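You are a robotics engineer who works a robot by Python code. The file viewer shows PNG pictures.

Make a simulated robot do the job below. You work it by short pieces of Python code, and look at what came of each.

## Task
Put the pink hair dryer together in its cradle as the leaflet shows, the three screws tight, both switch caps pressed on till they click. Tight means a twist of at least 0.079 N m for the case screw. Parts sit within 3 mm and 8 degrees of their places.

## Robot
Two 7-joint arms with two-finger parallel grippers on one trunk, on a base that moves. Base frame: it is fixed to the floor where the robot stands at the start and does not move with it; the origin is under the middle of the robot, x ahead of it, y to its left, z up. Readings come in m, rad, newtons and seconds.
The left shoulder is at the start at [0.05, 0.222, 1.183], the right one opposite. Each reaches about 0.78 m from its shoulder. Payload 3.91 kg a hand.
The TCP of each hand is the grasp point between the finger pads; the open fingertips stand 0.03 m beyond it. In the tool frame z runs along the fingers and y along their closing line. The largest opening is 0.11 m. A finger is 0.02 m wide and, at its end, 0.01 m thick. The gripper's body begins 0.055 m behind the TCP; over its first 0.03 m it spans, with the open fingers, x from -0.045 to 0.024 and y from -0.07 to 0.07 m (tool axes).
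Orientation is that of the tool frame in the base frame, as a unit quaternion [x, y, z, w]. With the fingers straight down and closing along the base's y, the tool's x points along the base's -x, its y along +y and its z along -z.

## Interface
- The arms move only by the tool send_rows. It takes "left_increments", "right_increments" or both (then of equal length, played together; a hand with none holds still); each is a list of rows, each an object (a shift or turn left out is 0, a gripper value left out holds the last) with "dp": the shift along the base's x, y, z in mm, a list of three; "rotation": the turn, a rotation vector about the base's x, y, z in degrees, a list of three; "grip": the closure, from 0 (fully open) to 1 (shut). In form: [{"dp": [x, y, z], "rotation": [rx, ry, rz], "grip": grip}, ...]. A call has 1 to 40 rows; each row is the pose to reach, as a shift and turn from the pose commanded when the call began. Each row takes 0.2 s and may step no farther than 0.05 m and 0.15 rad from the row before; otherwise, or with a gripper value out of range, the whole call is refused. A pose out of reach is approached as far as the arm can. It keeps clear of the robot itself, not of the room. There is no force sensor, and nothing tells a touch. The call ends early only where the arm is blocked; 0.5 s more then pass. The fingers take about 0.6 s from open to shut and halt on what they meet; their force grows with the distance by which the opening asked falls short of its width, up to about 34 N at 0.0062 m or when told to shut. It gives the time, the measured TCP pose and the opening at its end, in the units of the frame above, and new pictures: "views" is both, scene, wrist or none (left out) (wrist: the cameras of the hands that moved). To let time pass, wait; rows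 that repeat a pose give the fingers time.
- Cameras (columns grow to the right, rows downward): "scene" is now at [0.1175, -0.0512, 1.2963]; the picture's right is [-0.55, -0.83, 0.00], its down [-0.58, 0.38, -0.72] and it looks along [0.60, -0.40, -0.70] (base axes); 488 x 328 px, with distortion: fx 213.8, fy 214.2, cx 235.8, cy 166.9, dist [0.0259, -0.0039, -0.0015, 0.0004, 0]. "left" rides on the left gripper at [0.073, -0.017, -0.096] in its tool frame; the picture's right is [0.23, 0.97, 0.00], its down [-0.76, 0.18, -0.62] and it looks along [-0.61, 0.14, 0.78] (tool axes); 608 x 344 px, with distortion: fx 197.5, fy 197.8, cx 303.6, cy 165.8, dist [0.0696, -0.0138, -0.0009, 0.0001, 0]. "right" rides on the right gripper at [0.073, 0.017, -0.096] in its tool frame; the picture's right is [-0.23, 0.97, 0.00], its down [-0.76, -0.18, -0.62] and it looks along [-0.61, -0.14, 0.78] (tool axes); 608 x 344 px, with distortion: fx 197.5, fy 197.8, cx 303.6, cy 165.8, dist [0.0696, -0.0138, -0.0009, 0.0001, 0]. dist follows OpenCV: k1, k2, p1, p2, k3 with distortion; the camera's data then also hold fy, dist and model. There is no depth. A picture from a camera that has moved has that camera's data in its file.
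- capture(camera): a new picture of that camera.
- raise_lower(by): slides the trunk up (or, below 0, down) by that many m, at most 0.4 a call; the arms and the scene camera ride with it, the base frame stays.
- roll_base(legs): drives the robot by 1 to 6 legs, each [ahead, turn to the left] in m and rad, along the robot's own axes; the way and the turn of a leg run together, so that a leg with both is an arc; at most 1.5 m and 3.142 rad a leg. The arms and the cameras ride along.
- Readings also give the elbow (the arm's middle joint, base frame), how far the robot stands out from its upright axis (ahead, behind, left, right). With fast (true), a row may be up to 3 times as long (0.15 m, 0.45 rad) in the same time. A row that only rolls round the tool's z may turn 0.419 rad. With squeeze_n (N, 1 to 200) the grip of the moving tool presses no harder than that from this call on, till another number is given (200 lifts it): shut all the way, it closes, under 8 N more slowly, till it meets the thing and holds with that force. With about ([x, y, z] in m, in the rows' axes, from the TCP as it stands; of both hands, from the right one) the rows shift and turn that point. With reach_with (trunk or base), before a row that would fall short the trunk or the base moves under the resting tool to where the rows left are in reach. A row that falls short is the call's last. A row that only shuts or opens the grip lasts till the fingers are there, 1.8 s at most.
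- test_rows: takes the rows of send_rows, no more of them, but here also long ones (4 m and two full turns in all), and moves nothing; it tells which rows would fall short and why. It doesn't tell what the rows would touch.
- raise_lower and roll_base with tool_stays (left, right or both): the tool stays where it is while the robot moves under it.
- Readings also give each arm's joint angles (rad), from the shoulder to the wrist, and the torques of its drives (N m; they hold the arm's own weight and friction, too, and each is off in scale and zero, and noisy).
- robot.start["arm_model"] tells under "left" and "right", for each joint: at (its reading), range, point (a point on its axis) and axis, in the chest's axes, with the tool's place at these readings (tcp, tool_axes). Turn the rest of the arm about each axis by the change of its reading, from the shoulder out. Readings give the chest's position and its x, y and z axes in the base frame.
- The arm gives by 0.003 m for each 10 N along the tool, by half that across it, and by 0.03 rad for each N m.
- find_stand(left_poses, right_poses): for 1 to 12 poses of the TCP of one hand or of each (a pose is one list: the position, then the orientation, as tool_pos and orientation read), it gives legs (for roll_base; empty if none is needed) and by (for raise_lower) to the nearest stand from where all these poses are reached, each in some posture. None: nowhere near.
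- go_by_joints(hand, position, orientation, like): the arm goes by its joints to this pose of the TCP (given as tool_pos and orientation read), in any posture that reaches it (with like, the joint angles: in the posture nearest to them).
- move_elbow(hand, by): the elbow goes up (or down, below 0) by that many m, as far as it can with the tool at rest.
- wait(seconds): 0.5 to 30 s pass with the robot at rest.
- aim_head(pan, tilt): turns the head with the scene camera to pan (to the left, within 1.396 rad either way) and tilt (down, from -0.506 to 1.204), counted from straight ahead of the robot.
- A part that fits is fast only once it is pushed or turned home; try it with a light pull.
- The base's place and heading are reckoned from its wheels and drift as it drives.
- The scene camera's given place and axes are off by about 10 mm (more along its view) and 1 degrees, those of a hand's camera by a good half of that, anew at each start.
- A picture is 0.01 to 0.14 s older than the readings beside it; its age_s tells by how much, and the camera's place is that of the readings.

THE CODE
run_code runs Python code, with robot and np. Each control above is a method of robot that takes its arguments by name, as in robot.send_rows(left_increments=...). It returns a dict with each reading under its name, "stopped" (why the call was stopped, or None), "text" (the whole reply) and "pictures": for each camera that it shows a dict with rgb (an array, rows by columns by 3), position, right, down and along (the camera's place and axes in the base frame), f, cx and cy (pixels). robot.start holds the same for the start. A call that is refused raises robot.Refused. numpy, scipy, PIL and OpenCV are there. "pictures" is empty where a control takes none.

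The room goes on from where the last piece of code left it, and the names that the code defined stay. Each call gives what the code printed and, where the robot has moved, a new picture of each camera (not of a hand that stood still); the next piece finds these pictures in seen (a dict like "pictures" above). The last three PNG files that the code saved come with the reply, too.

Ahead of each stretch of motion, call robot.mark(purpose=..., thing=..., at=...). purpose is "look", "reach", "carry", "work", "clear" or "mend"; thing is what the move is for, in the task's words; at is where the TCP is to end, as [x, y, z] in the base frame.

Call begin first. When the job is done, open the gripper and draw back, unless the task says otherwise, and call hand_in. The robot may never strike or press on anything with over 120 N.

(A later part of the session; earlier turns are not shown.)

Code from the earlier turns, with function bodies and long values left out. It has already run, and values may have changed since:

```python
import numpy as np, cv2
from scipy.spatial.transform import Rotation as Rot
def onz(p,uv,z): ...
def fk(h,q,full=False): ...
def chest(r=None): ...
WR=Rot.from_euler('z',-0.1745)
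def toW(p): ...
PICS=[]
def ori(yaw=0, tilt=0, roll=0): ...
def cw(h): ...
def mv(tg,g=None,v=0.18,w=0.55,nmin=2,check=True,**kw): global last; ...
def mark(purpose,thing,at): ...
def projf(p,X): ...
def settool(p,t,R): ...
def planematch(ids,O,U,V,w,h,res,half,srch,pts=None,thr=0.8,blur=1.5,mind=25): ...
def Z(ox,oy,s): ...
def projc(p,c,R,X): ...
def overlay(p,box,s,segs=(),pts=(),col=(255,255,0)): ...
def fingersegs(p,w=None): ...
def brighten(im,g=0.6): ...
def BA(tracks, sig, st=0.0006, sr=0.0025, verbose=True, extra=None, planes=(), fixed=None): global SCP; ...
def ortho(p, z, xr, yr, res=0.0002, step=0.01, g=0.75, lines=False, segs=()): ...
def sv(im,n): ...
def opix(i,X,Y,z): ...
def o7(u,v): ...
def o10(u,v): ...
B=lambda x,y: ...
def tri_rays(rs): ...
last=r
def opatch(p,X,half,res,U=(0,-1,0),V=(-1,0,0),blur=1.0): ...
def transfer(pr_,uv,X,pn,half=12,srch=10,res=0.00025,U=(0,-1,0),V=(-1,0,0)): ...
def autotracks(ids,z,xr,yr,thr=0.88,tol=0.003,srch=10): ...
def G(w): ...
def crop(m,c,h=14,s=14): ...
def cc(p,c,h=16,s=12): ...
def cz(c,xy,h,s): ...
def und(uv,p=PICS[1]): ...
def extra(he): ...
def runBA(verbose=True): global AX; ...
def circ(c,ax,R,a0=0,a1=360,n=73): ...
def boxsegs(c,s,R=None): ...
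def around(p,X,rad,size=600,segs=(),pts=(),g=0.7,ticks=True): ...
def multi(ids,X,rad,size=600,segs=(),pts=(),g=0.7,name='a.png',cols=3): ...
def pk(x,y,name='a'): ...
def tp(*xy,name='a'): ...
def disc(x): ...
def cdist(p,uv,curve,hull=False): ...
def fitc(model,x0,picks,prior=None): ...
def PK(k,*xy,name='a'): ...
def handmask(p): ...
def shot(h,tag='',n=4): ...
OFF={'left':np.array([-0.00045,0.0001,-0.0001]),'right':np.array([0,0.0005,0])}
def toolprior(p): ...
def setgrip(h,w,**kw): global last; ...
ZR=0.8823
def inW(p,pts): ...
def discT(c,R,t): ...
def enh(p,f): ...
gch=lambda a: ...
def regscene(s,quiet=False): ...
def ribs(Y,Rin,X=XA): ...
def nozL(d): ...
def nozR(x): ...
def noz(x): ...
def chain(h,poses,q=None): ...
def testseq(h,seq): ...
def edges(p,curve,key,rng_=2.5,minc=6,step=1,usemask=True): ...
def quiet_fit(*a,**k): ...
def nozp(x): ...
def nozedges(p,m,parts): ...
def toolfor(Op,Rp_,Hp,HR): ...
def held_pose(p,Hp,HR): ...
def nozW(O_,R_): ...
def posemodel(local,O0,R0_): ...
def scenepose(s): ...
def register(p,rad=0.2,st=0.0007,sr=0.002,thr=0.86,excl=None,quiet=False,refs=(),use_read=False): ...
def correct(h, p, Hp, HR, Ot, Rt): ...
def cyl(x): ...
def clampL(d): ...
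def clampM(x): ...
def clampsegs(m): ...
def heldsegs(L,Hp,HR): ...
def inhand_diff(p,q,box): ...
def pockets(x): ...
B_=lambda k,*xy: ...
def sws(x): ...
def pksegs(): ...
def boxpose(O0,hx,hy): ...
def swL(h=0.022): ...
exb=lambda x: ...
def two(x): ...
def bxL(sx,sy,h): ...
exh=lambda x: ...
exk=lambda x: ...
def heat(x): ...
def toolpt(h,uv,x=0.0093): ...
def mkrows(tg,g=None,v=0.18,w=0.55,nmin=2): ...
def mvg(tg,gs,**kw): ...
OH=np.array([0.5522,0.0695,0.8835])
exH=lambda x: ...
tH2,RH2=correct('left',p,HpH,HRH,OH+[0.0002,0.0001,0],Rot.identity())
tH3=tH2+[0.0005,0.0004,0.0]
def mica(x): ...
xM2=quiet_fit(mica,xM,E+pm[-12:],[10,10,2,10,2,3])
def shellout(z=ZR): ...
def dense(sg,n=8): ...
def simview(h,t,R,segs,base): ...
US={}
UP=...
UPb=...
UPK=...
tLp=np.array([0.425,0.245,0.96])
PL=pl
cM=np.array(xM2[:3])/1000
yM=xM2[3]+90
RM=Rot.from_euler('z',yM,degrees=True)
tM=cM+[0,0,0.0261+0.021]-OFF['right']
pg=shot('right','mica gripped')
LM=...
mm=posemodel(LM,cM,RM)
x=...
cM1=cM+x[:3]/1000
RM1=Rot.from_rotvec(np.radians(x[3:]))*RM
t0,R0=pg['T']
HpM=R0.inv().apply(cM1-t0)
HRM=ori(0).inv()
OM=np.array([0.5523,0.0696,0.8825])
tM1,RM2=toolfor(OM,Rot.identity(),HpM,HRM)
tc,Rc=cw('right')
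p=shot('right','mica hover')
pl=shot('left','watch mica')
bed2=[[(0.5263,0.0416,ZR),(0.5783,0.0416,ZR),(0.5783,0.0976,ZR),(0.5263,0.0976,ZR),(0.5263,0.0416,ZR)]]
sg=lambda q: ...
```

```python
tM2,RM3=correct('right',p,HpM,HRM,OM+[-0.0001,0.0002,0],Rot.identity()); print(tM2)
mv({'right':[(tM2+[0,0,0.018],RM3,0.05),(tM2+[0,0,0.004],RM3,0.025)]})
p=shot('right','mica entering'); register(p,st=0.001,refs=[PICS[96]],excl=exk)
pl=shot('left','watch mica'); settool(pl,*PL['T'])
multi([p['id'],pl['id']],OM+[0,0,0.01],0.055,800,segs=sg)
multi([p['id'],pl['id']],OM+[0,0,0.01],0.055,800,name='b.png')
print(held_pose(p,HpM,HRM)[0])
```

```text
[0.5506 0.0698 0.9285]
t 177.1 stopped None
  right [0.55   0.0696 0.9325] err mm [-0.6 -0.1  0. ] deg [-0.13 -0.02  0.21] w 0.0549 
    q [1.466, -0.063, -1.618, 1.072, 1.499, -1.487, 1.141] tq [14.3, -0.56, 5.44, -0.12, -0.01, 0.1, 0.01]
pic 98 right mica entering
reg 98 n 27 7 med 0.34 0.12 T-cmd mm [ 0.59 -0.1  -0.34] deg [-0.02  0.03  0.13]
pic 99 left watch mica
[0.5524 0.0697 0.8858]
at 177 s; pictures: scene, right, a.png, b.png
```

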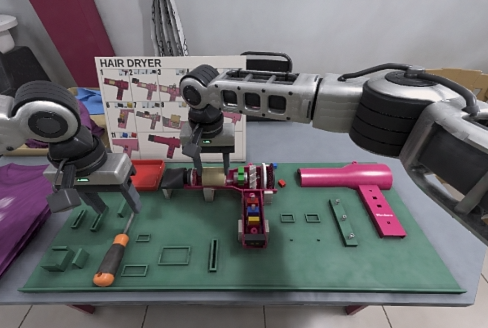

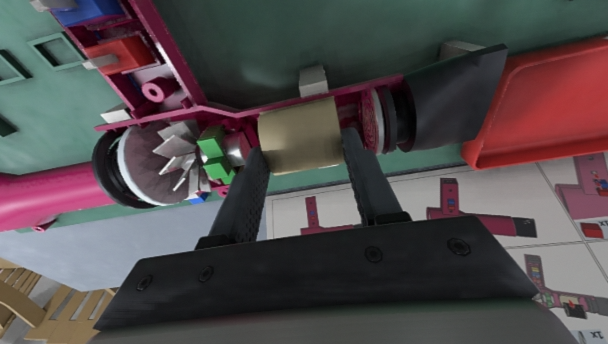

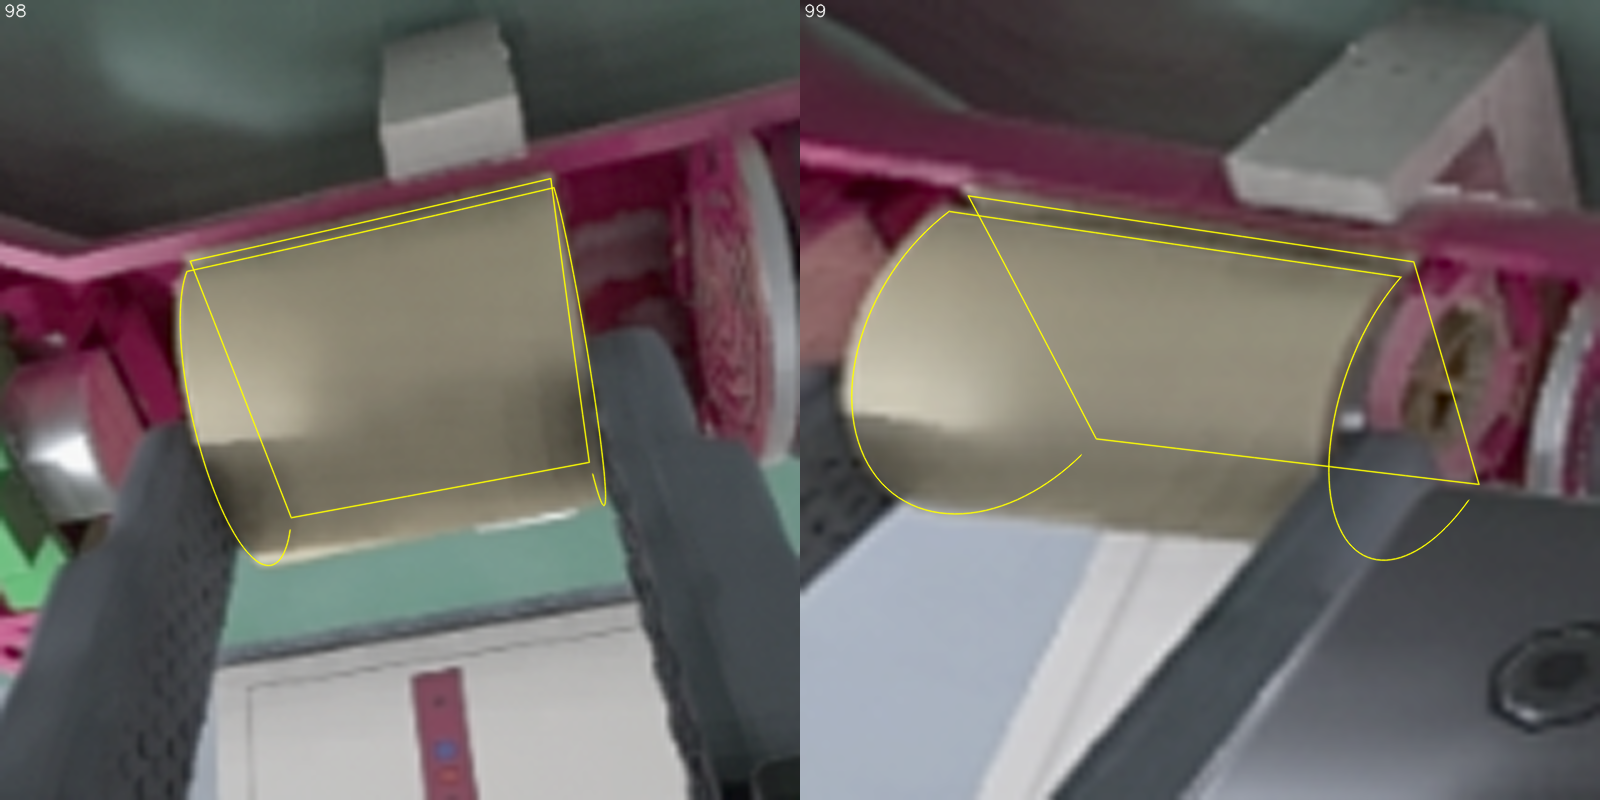

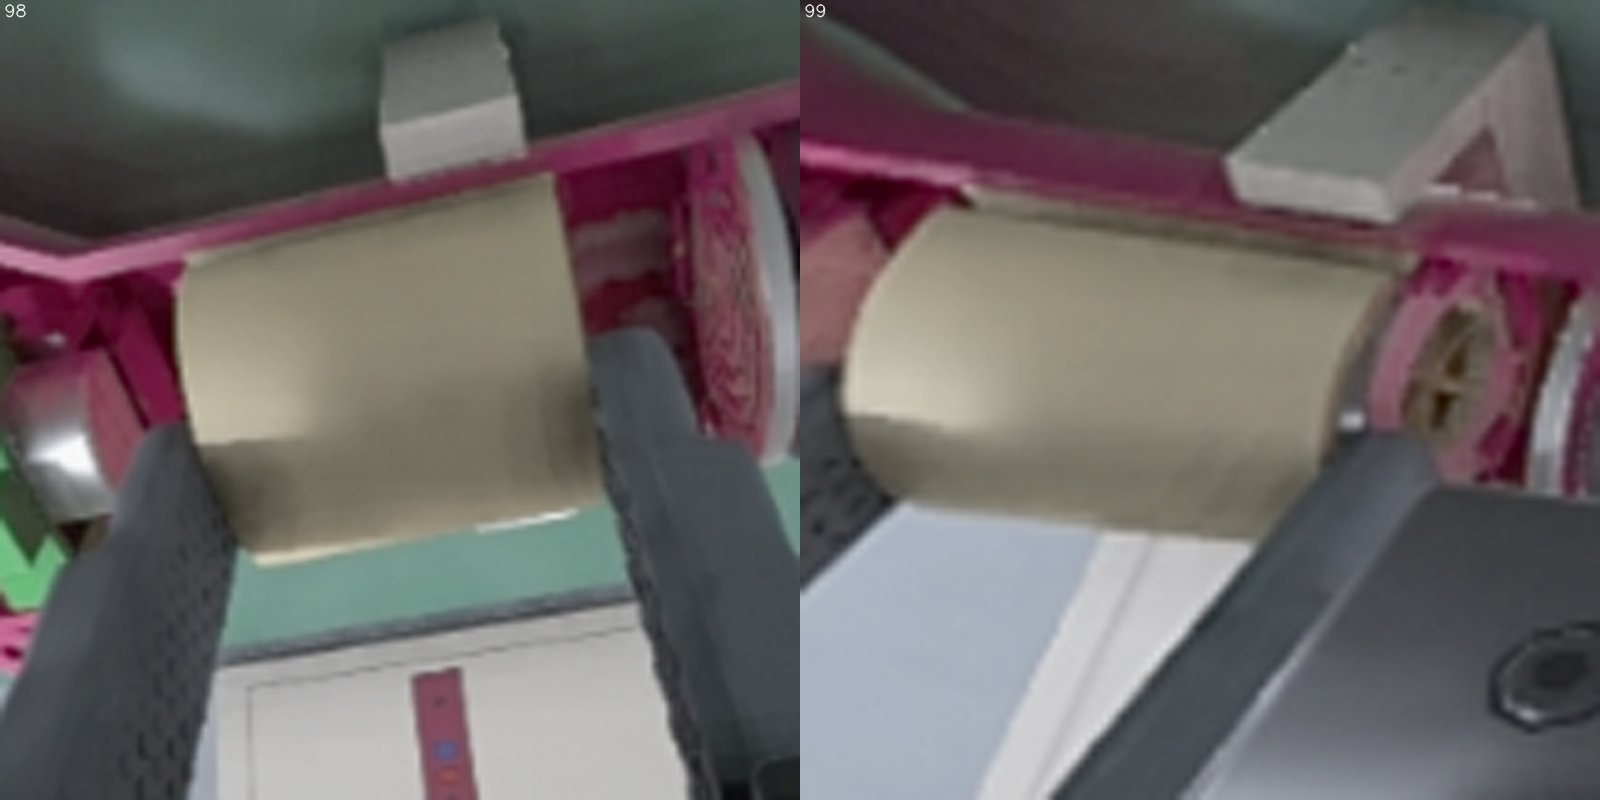

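```python
tM3=tM2+[0,0.0001,-0.0005]
mv({'right':[(tM3,RM3,0.015)]})
p=shot('right','mica down'); register(p,st=0.001,refs=[PICS[98]],excl=exk)
pl=shot('left','watch mica'); settool(pl,*PL['T'])
multi([p['id'],pl['id']],OM+[0,0,0.01],0.055,800,name='b.png')
print(held_pose(p,HpM,HRM)[0])
```

```text
t 177.7 stopped None
  right [0.55   0.0699 0.9321] err mm [-0.5 -0.   4.1] deg [-0.35 -0.15  0.21] w 0.0549 
    q [1.464, -0.066, -1.618, 1.068, 1.496, -1.487, 1.14] tq [11.38, -1.57, 3.59, -0.19, 0.05, 0.53, -0.08]
pic 100 right mica down
reg 100 n 49 7 med 0.13 0.15 T-cmd mm [ 0.63 -0.11  3.75] deg [-0.08 -0.09  0.04]
pic 101 left watch mica
[0.5525 0.0697 0.8854]
at 178 s; pictures: scene, b.png
```

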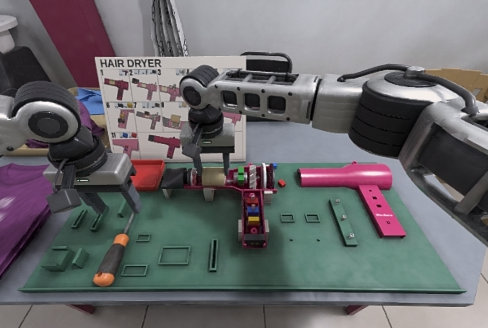

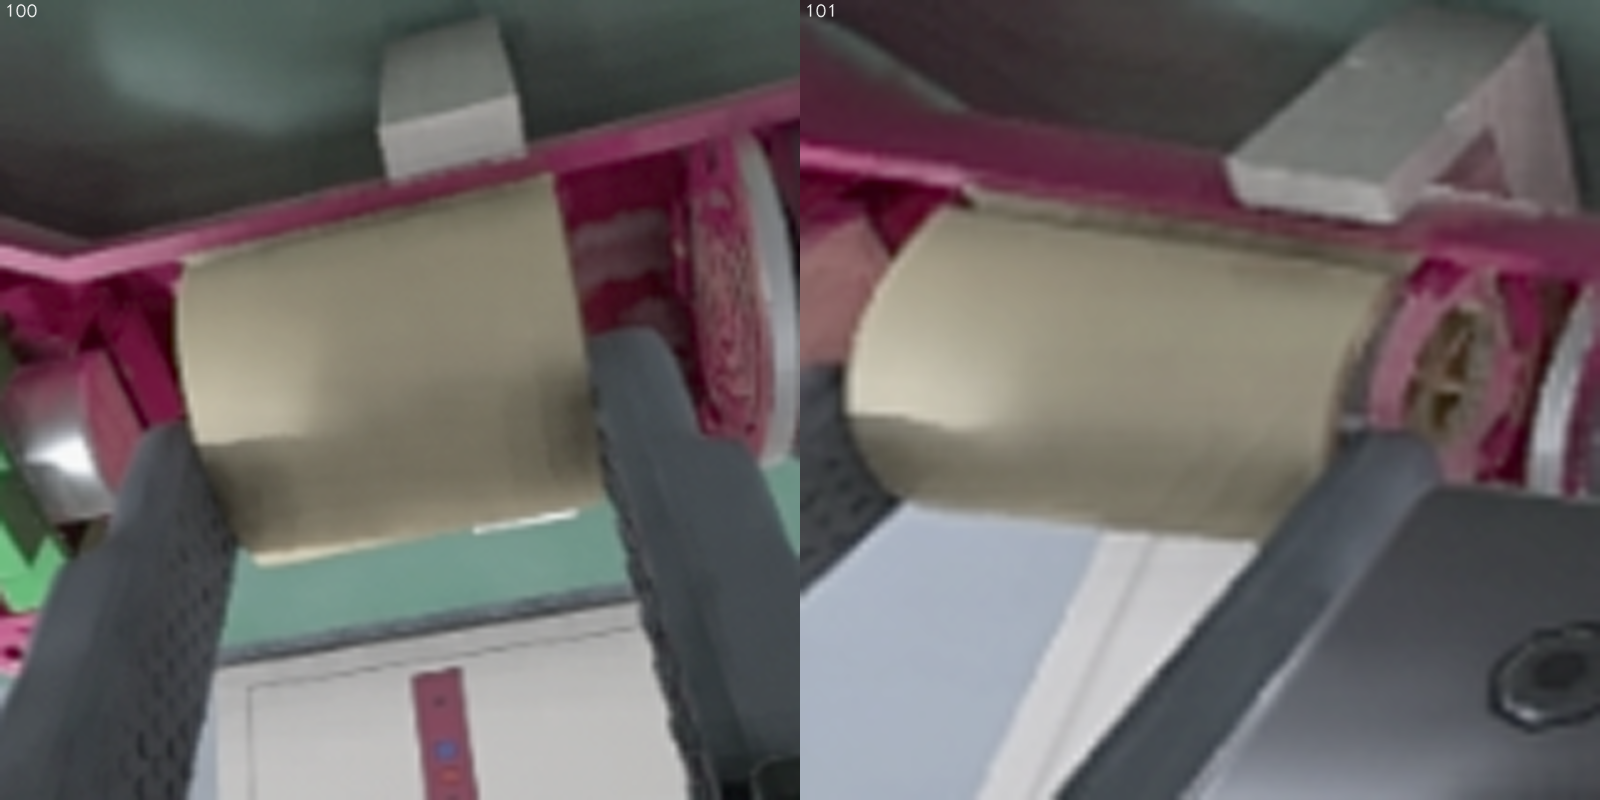

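```python
def tq(h,n=12):
    return np.array([robot.capture(camera=h)[h+'_joint torques'] for i in range(n)])
T_=tq('right'); print(T_.mean(0).round(3),T_.std(0).round(3))
def jax(h):
    q=np.array(last[h+'_joint angles']); c,C=chest(); X,Rt,pts,axs=fk(h,q,True)
    return np.array([toW(c+C@a) for a in pts]),np.array([WR.inv().apply(C@a) for a in axs])
P_,A_=jax('right'); print(np.round(P_,3)); print(np.round(A_,2))
multi([23,25,41,44,85,90,92,93,96,97,100,101],(0.529,0.040,0.884),0.014,450,cols=4,g=0.6,segs=bed2)
multi([23,25,41,44,85,90,92,93,96,97,100,101],(0.529,0.099,0.884),0.014,450,cols=4,g=0.6,segs=bed2,name='b.png')
multi([23,25,41,44,85,37],(0.575,0.040,0.884),0.014,450,cols=3,g=0.6,segs=bed2,name='c.png')
```

```text
Traceback (most recent call last):
  File "code118", line 3, in <module>
    T_=tq('right'); print(T_.mean(0).round(3),T_.std(0).round(3))
  File "code118", line 2, in tq
    return np.array([robot.capture(camera=h)[h+'_joint torques'] for i in range(n)])
                     ~~~~~~~~~~~~~~~~~~~~~~~^^^^^^^^^^^^^^^^^^^^
KeyError: 'right_joint torques'
at 178 s; pictures: none, as the robot has not moved
```

```python
r=robot.capture(camera='right'); print(r['text'][:900]); print([k for k in r])
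def jax(h):
    q=np.array(last[h+'_joint angles']); c,C=chest(); X,Rt,pts,axs=fk(h,q,True)
    return np.array([toW(c+C@a) for a in pts]),np.array([WR.inv().apply(C@a) for a in axs])
P_,A_=jax('right'); print(np.round(P_,3)); print(np.round(A_,2))
multi([23,25,41,44,85,90,92,93,96,97,100,101],(0.529,0.040,0.884),0.014,450,cols=4,g=0.6,segs=bed2)
multi([23,25,41,44,85,90,92,93,96,97,100,101],(0.529,0.099,0.884),0.014,450,cols=4,g=0.6,segs=bed2,name='b.png')
multi([23,25,41,44,85,37],(0.575,0.040,0.884),0.014,450,cols=3,g=0.6,segs=bed2,name='c.png')
```

```text
taken
['stopped', 'text', 'taken', 'pictures']
[[ 0.119 -0.157  1.18 ]
 [ 0.119 -0.222  1.18 ]
 [ 0.208 -0.216  1.17 ]
 [ 0.413 -0.181  1.148]
 [ 0.469 -0.106  1.138]
 [ 0.55   0.071  1.121]
 [ 0.55   0.071  1.066]]
[[ 0.   -1.   -0.  ]
 [-0.11 -0.   -0.99]
 [ 0.99  0.07 -0.11]
 [ 0.1   0.05  0.99]
 [ 0.41  0.91 -0.09]
 [ 0.91 -0.42  0.  ]
 [-0.   -0.   -1.  ]]
at 178 s; pictures: a.png, b.png, c.png
```

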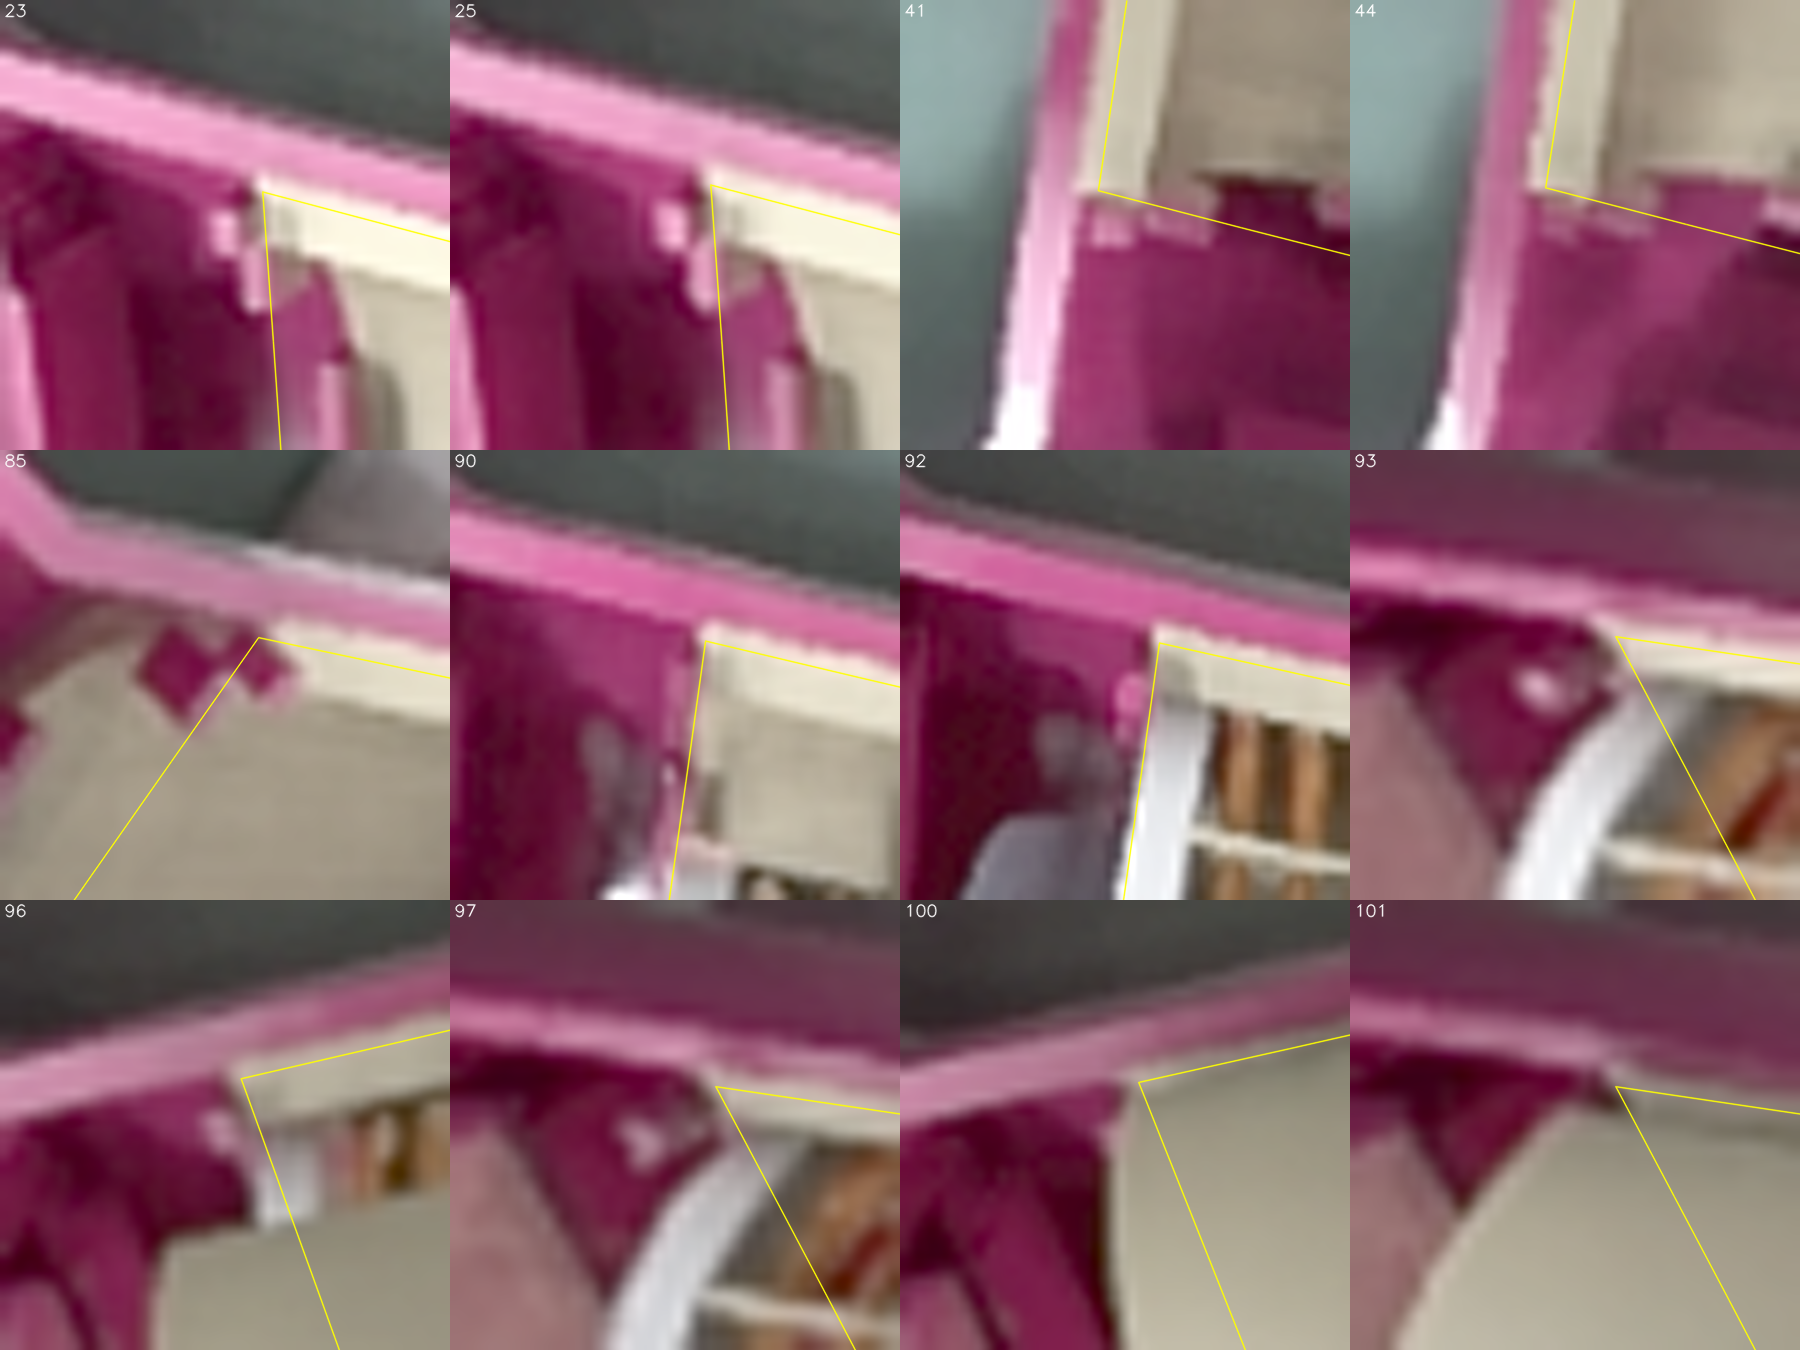

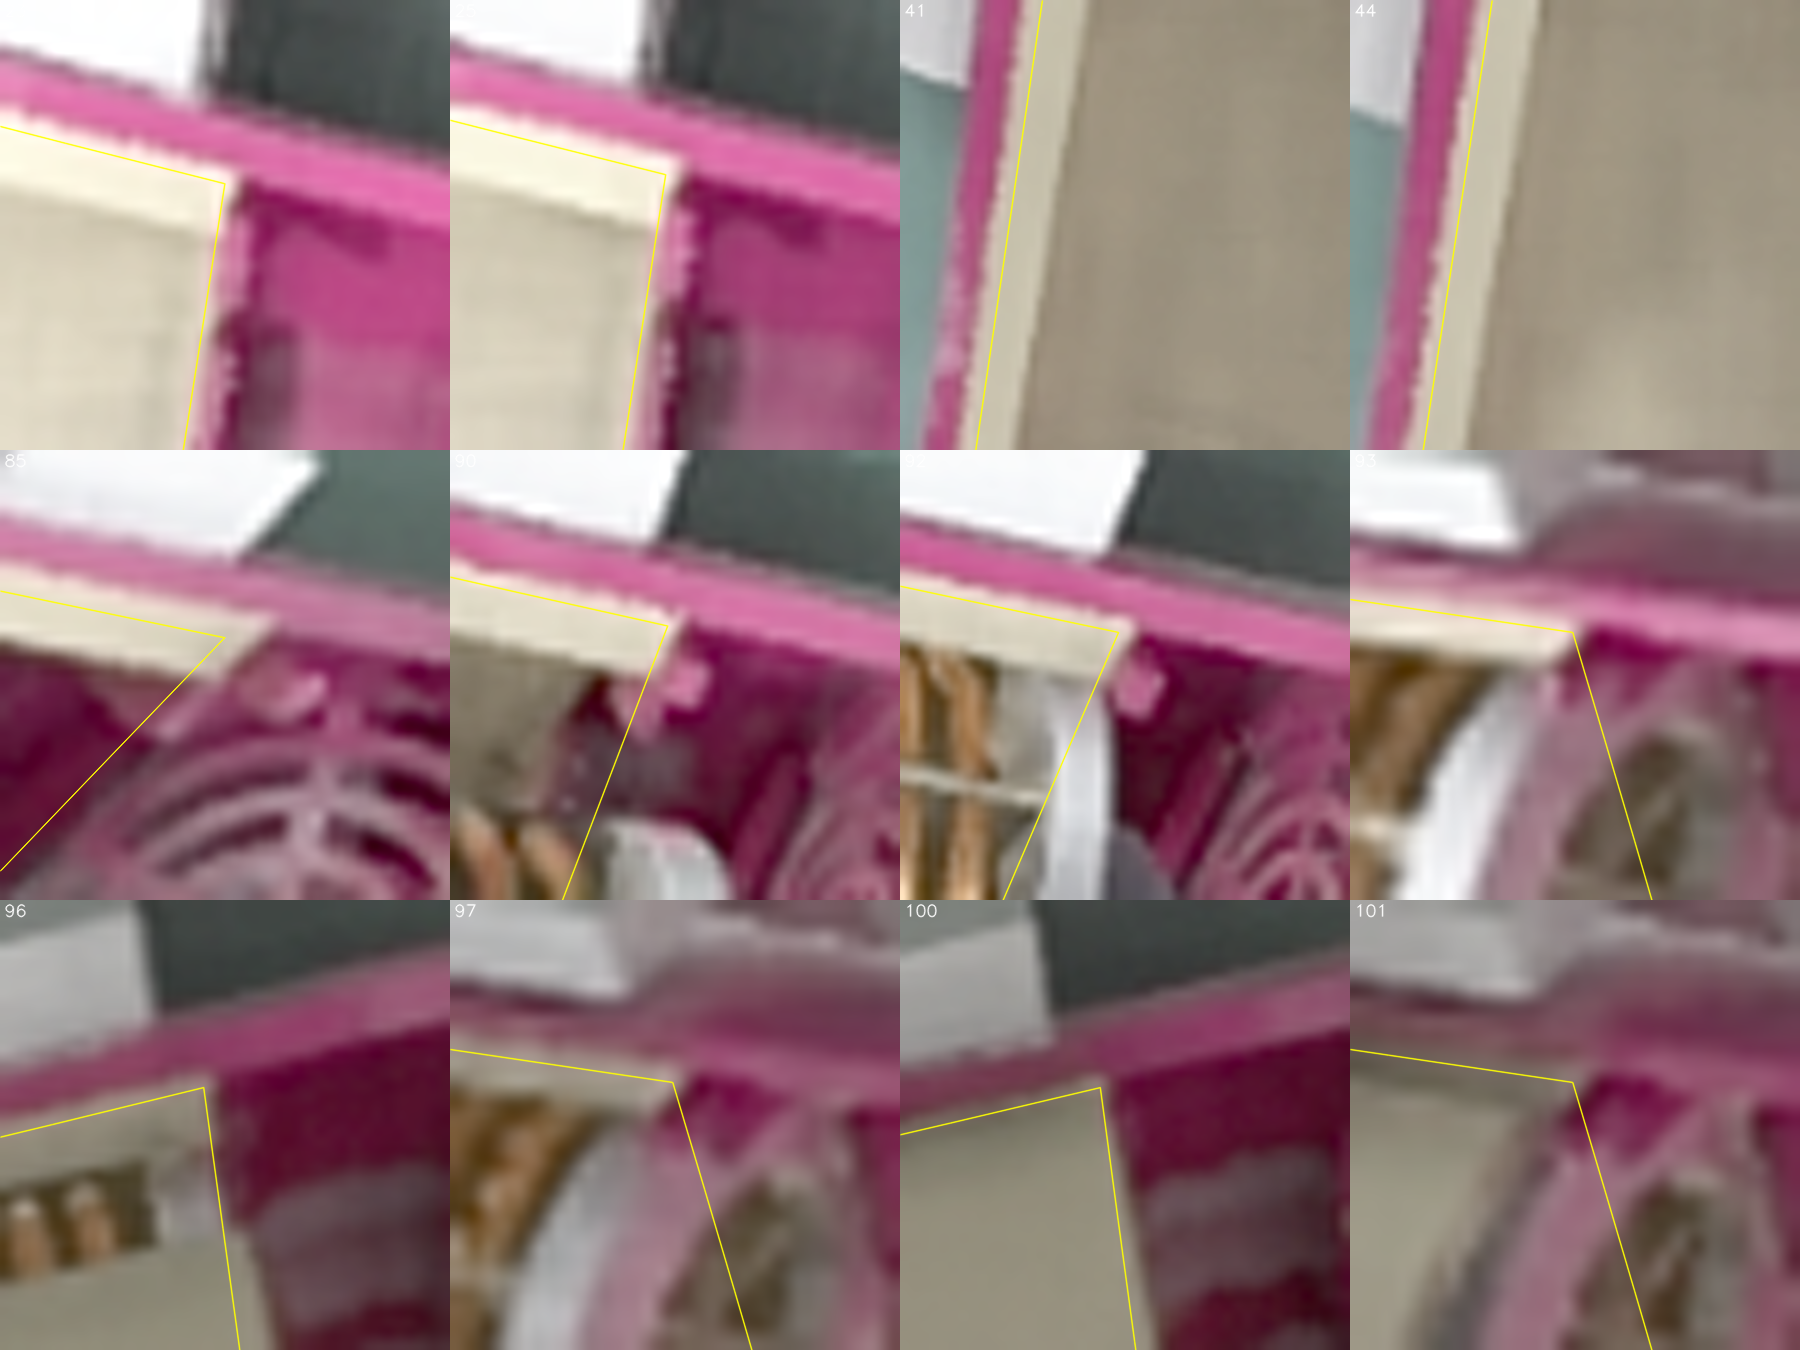

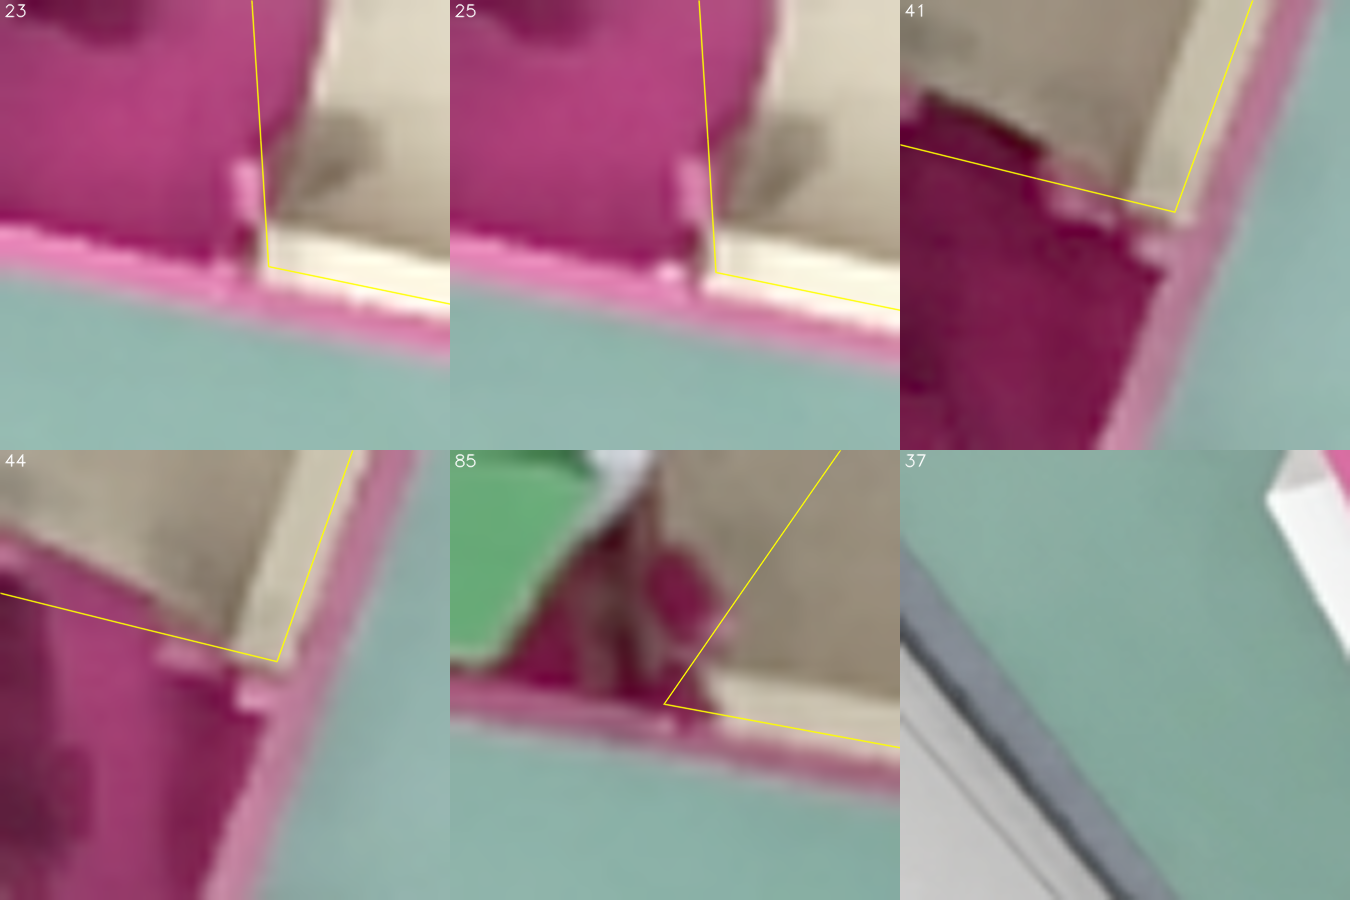

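```python
mark('mend','mica sleeve',tM3+[0,0.0007,0])
tM4=tM3+[0,0.0007,0.0012]
mv({'right':[(tM3+[0,0.0002,0.0048],RM3,0.02),(tM3+[0,0.0007,0.005],RM3,0.002),(tM4,RM3,0.01)]})
p=shot('right','mica down 2'); register(p,st=0.0015,refs=[PICS[98]],excl=exk)
pl=shot('left','watch mica'); settool(pl,*PL['T'])
multi([p['id'],pl['id']],OM+[0,0,0.01],0.055,800,name='b.png')
print(held_pose(p,HpM,HRM)[0])
```

```text
t 179.2 stopped None
  right [0.5504 0.072  0.9318] err mm [-0.2  1.5  2.6] deg [-0.13 -0.02  0.33] w 0.055 
    q [1.461, -0.068, -1.614, 1.065, 1.494, -1.487, 1.138] tq [13.28, -1.54, 4.46, -0.37, -0.1, 0.23, 0.05]
pic 102 right mica down 2
reg 102 n 47 7 med 0.36 0.21 T-cmd mm [ 0.62 -0.08  2.68] deg [0.21 0.22 0.05]
pic 103 left watch mica
[0.5523 0.0707 0.8855]
at 179 s; pictures: scene, b.png
```

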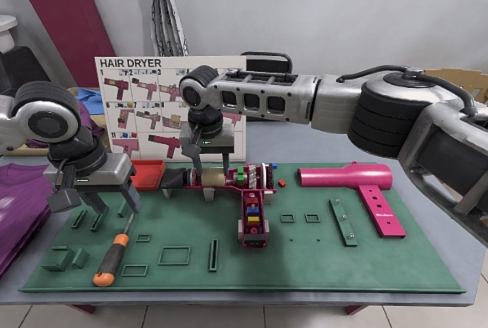

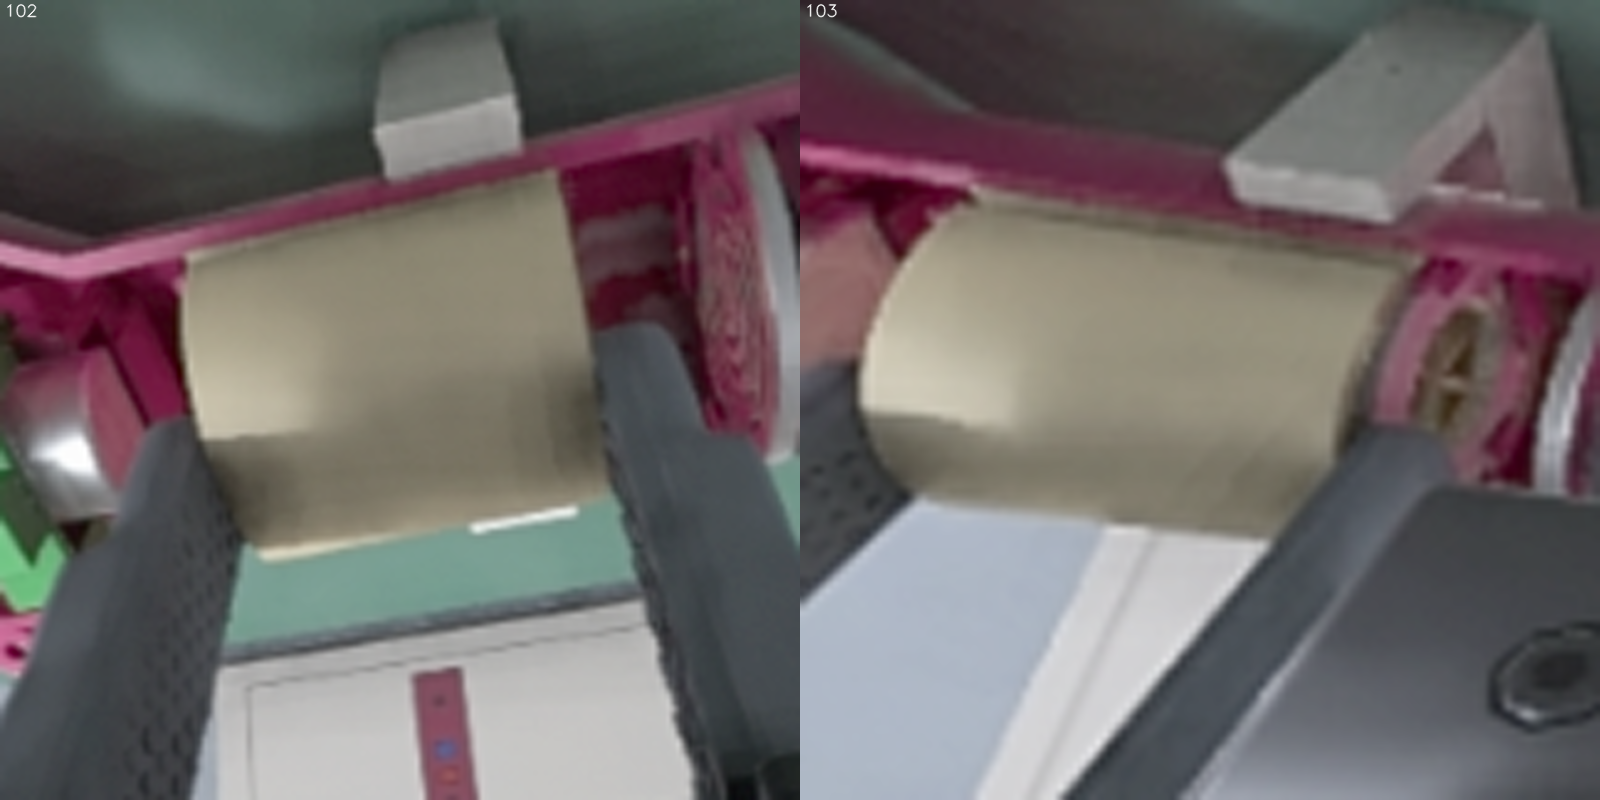

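```python
setgrip('right',0.062)
p=shot('right','mica let go'); register(p,st=0.0015,refs=[PICS[102]],excl=exk)
pl=shot('left','watch mica'); settool(pl,*PL['T'])
multi([p['id'],pl['id']],OM+[0,0,0.01],0.055,800,name='b.png')
OMs=OM+[0,0.001,0.0008]
multi([p['id'],pl['id']],OM+[0,0,0.01],0.055,800,name='a.png',segs=[OMs+v for v in LM.values()])
```

```text
t 179.8 stopped None
  right [0.5497 0.0717 0.9291] err mm [-0.9  1.2 -0.1] deg [-0.25 -0.03  0.33] w 0.0619 
    q [1.459, -0.068, -1.618, 1.065, 1.491, -1.484, 1.14] tq [15.14, -1.03, 5.37, -0.05, -0.01, 0.05, 0.03]
pic 104 right mica let go
reg 104 n 43 7 med 0.18 0.09 T-cmd mm [ 0.49 -0.13  0.79] deg [0.34 0.21 0.09]
pic 105 left watch mica
at 180 s; pictures: scene, right, b.png, a.png
```

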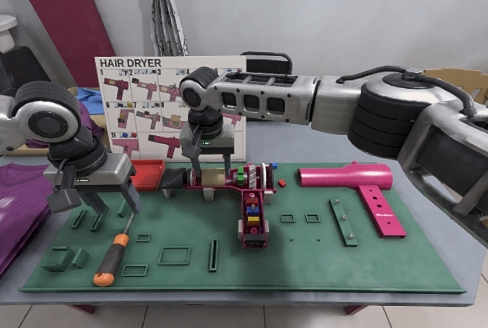

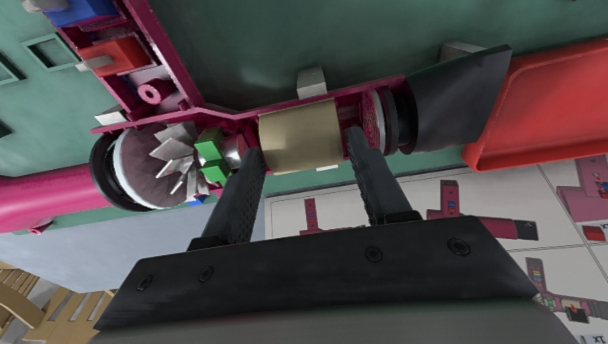

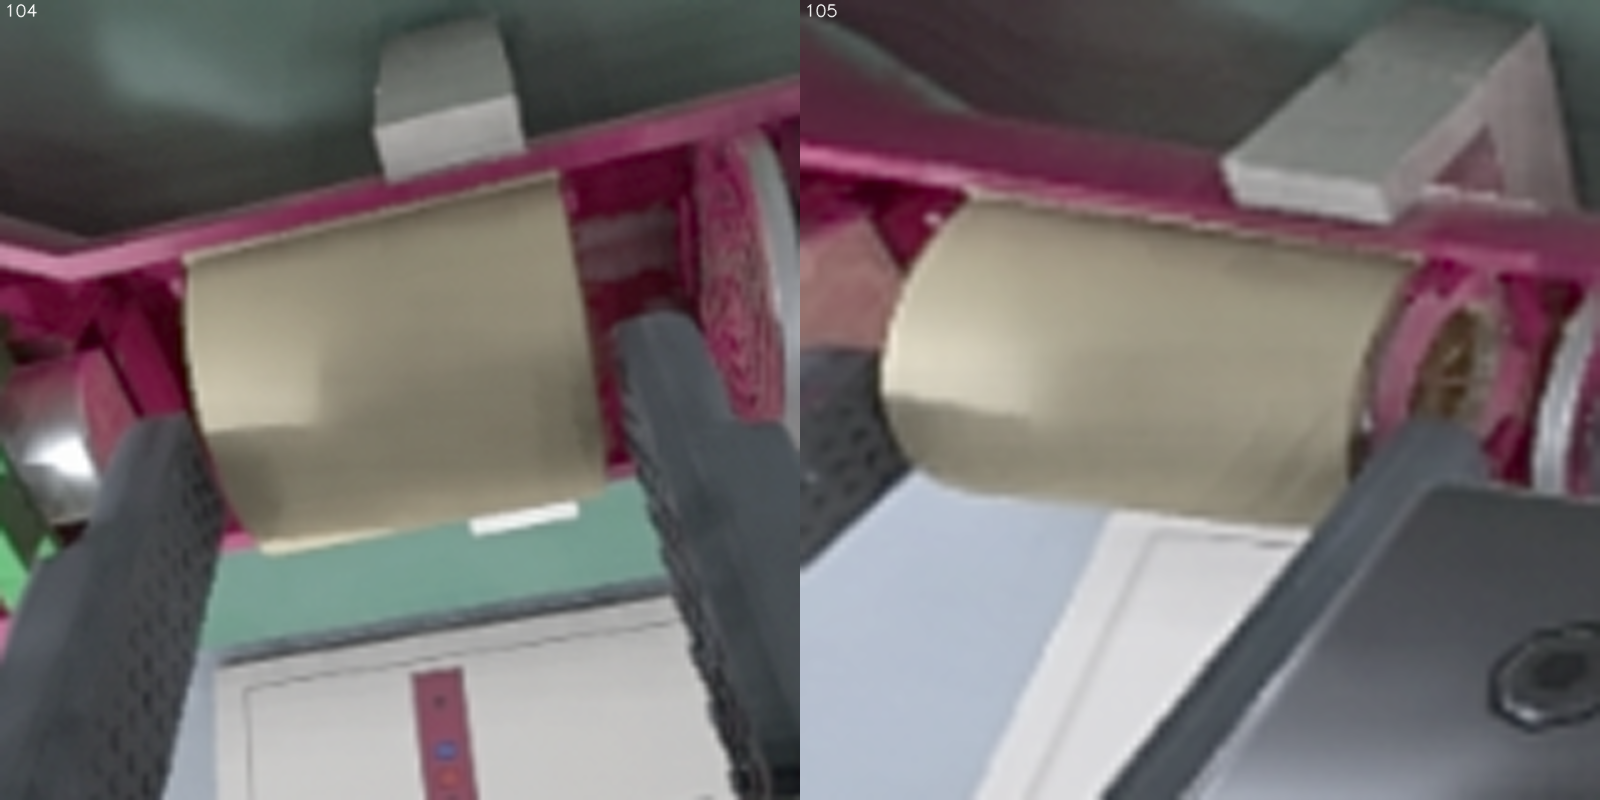

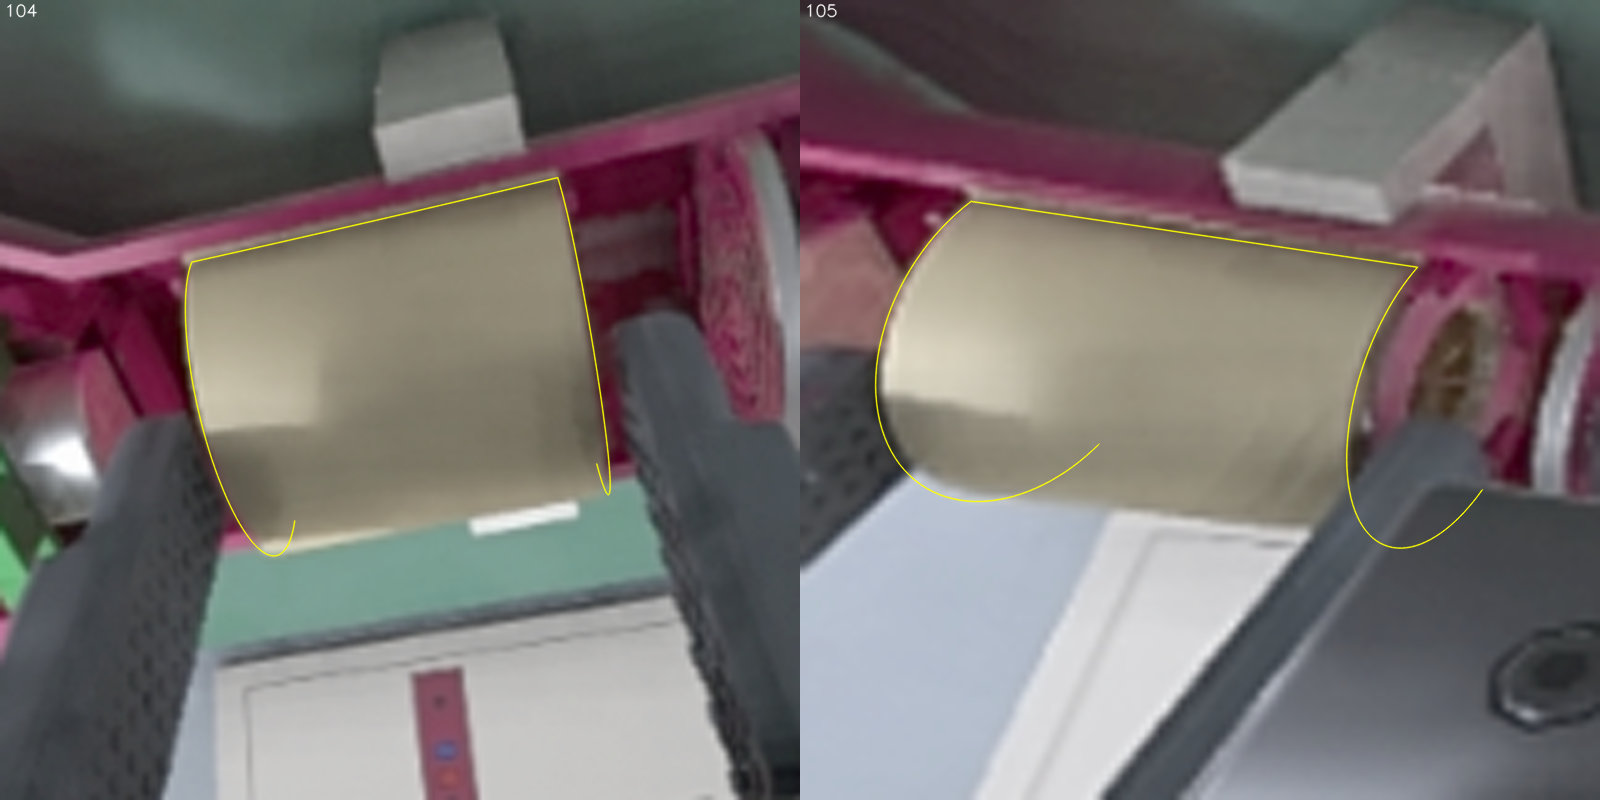

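```python
def shift_at(pa,pb,X,half=7):
    u=projf(pa,np.array(X))[0]; x,y=int(round(u[0])),int(round(u[1]))
    if not(half+5<x<pa['rgb'].shape[1]-half-5 and half+5<y<pa['rgb'].shape[0]-half-5): return None
    d,m=inhand_diff(pb,pa,(x-half,y-half,x+half+1,y+half+1))
    if d is None: return None
    return np.round((onz(pb,u+d,X[2])-onz(pa,u,X[2]))[:2]*1e3,2),m
for nm,X in [('clamp',(0.535,0.002,0.90)),('motor',(0.552,0.018,0.89)),('rim junction',(0.511,0.0,0.883)),('rim kink',(0.522,0.025,0.883)),('grille',(0.545,0.124,0.90)),('post',(0.517,0.08,0.881)),('mica corner',(0.525,0.041,0.883)),('front',(0.523,0.144,0.883))]:
    print(nm,shift_at(PICS[99],PICS[101],X),shift_at(PICS[101],PICS[105],X))
a=np.vstack([PICS[i]['rgb'][40:215,0:240] for i in (93,105)]); sv(cv2.resize(brighten(a),None,fx=4,fy=4,interpolation=cv2.INTER_CUBIC),'a.png')
d=np.abs(PICS[101]['rgb'].astype(int)-PICS[105]['rgb'])[40:215,0:240]*3; sv(cv2.resize(np.clip(d,0,255).astype(np.uint8),None,fx=4,fy=4,interpolation=cv2.INTER_CUBIC),'b.png')
```

```text
clamp (array([ 0.35, -0.07]), 0.97) (array([0.03, 0.15]), 0.98)
motor (array([0.36, 0.1 ]), 0.98) (array([-0.77,  0.34]), 0.8)
rim junction (array([ 0.33, -0.29]), 0.97) (array([ 0.08, -0.05]), 0.99)
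rim kink (array([ 0.08, -0.56]), 0.99) (array([-0.01,  0.06]), 1.0)
grille (array([ 0.24, -0.07]), 0.99) (array([1.19, 0.18]), 0.94)
post (array([ 0.29, -0.09]), 0.99) (array([ 0.15, -0.36]), 0.98)
mica corner (array([0.3, 0. ]), 0.98) (array([0.19, 1.16]), 0.92)
front (array([0.23, 0.02]), 0.99) (array([-0.38,  0.99]), 0.98)
at 180 s; pictures: a.png, b.png
```

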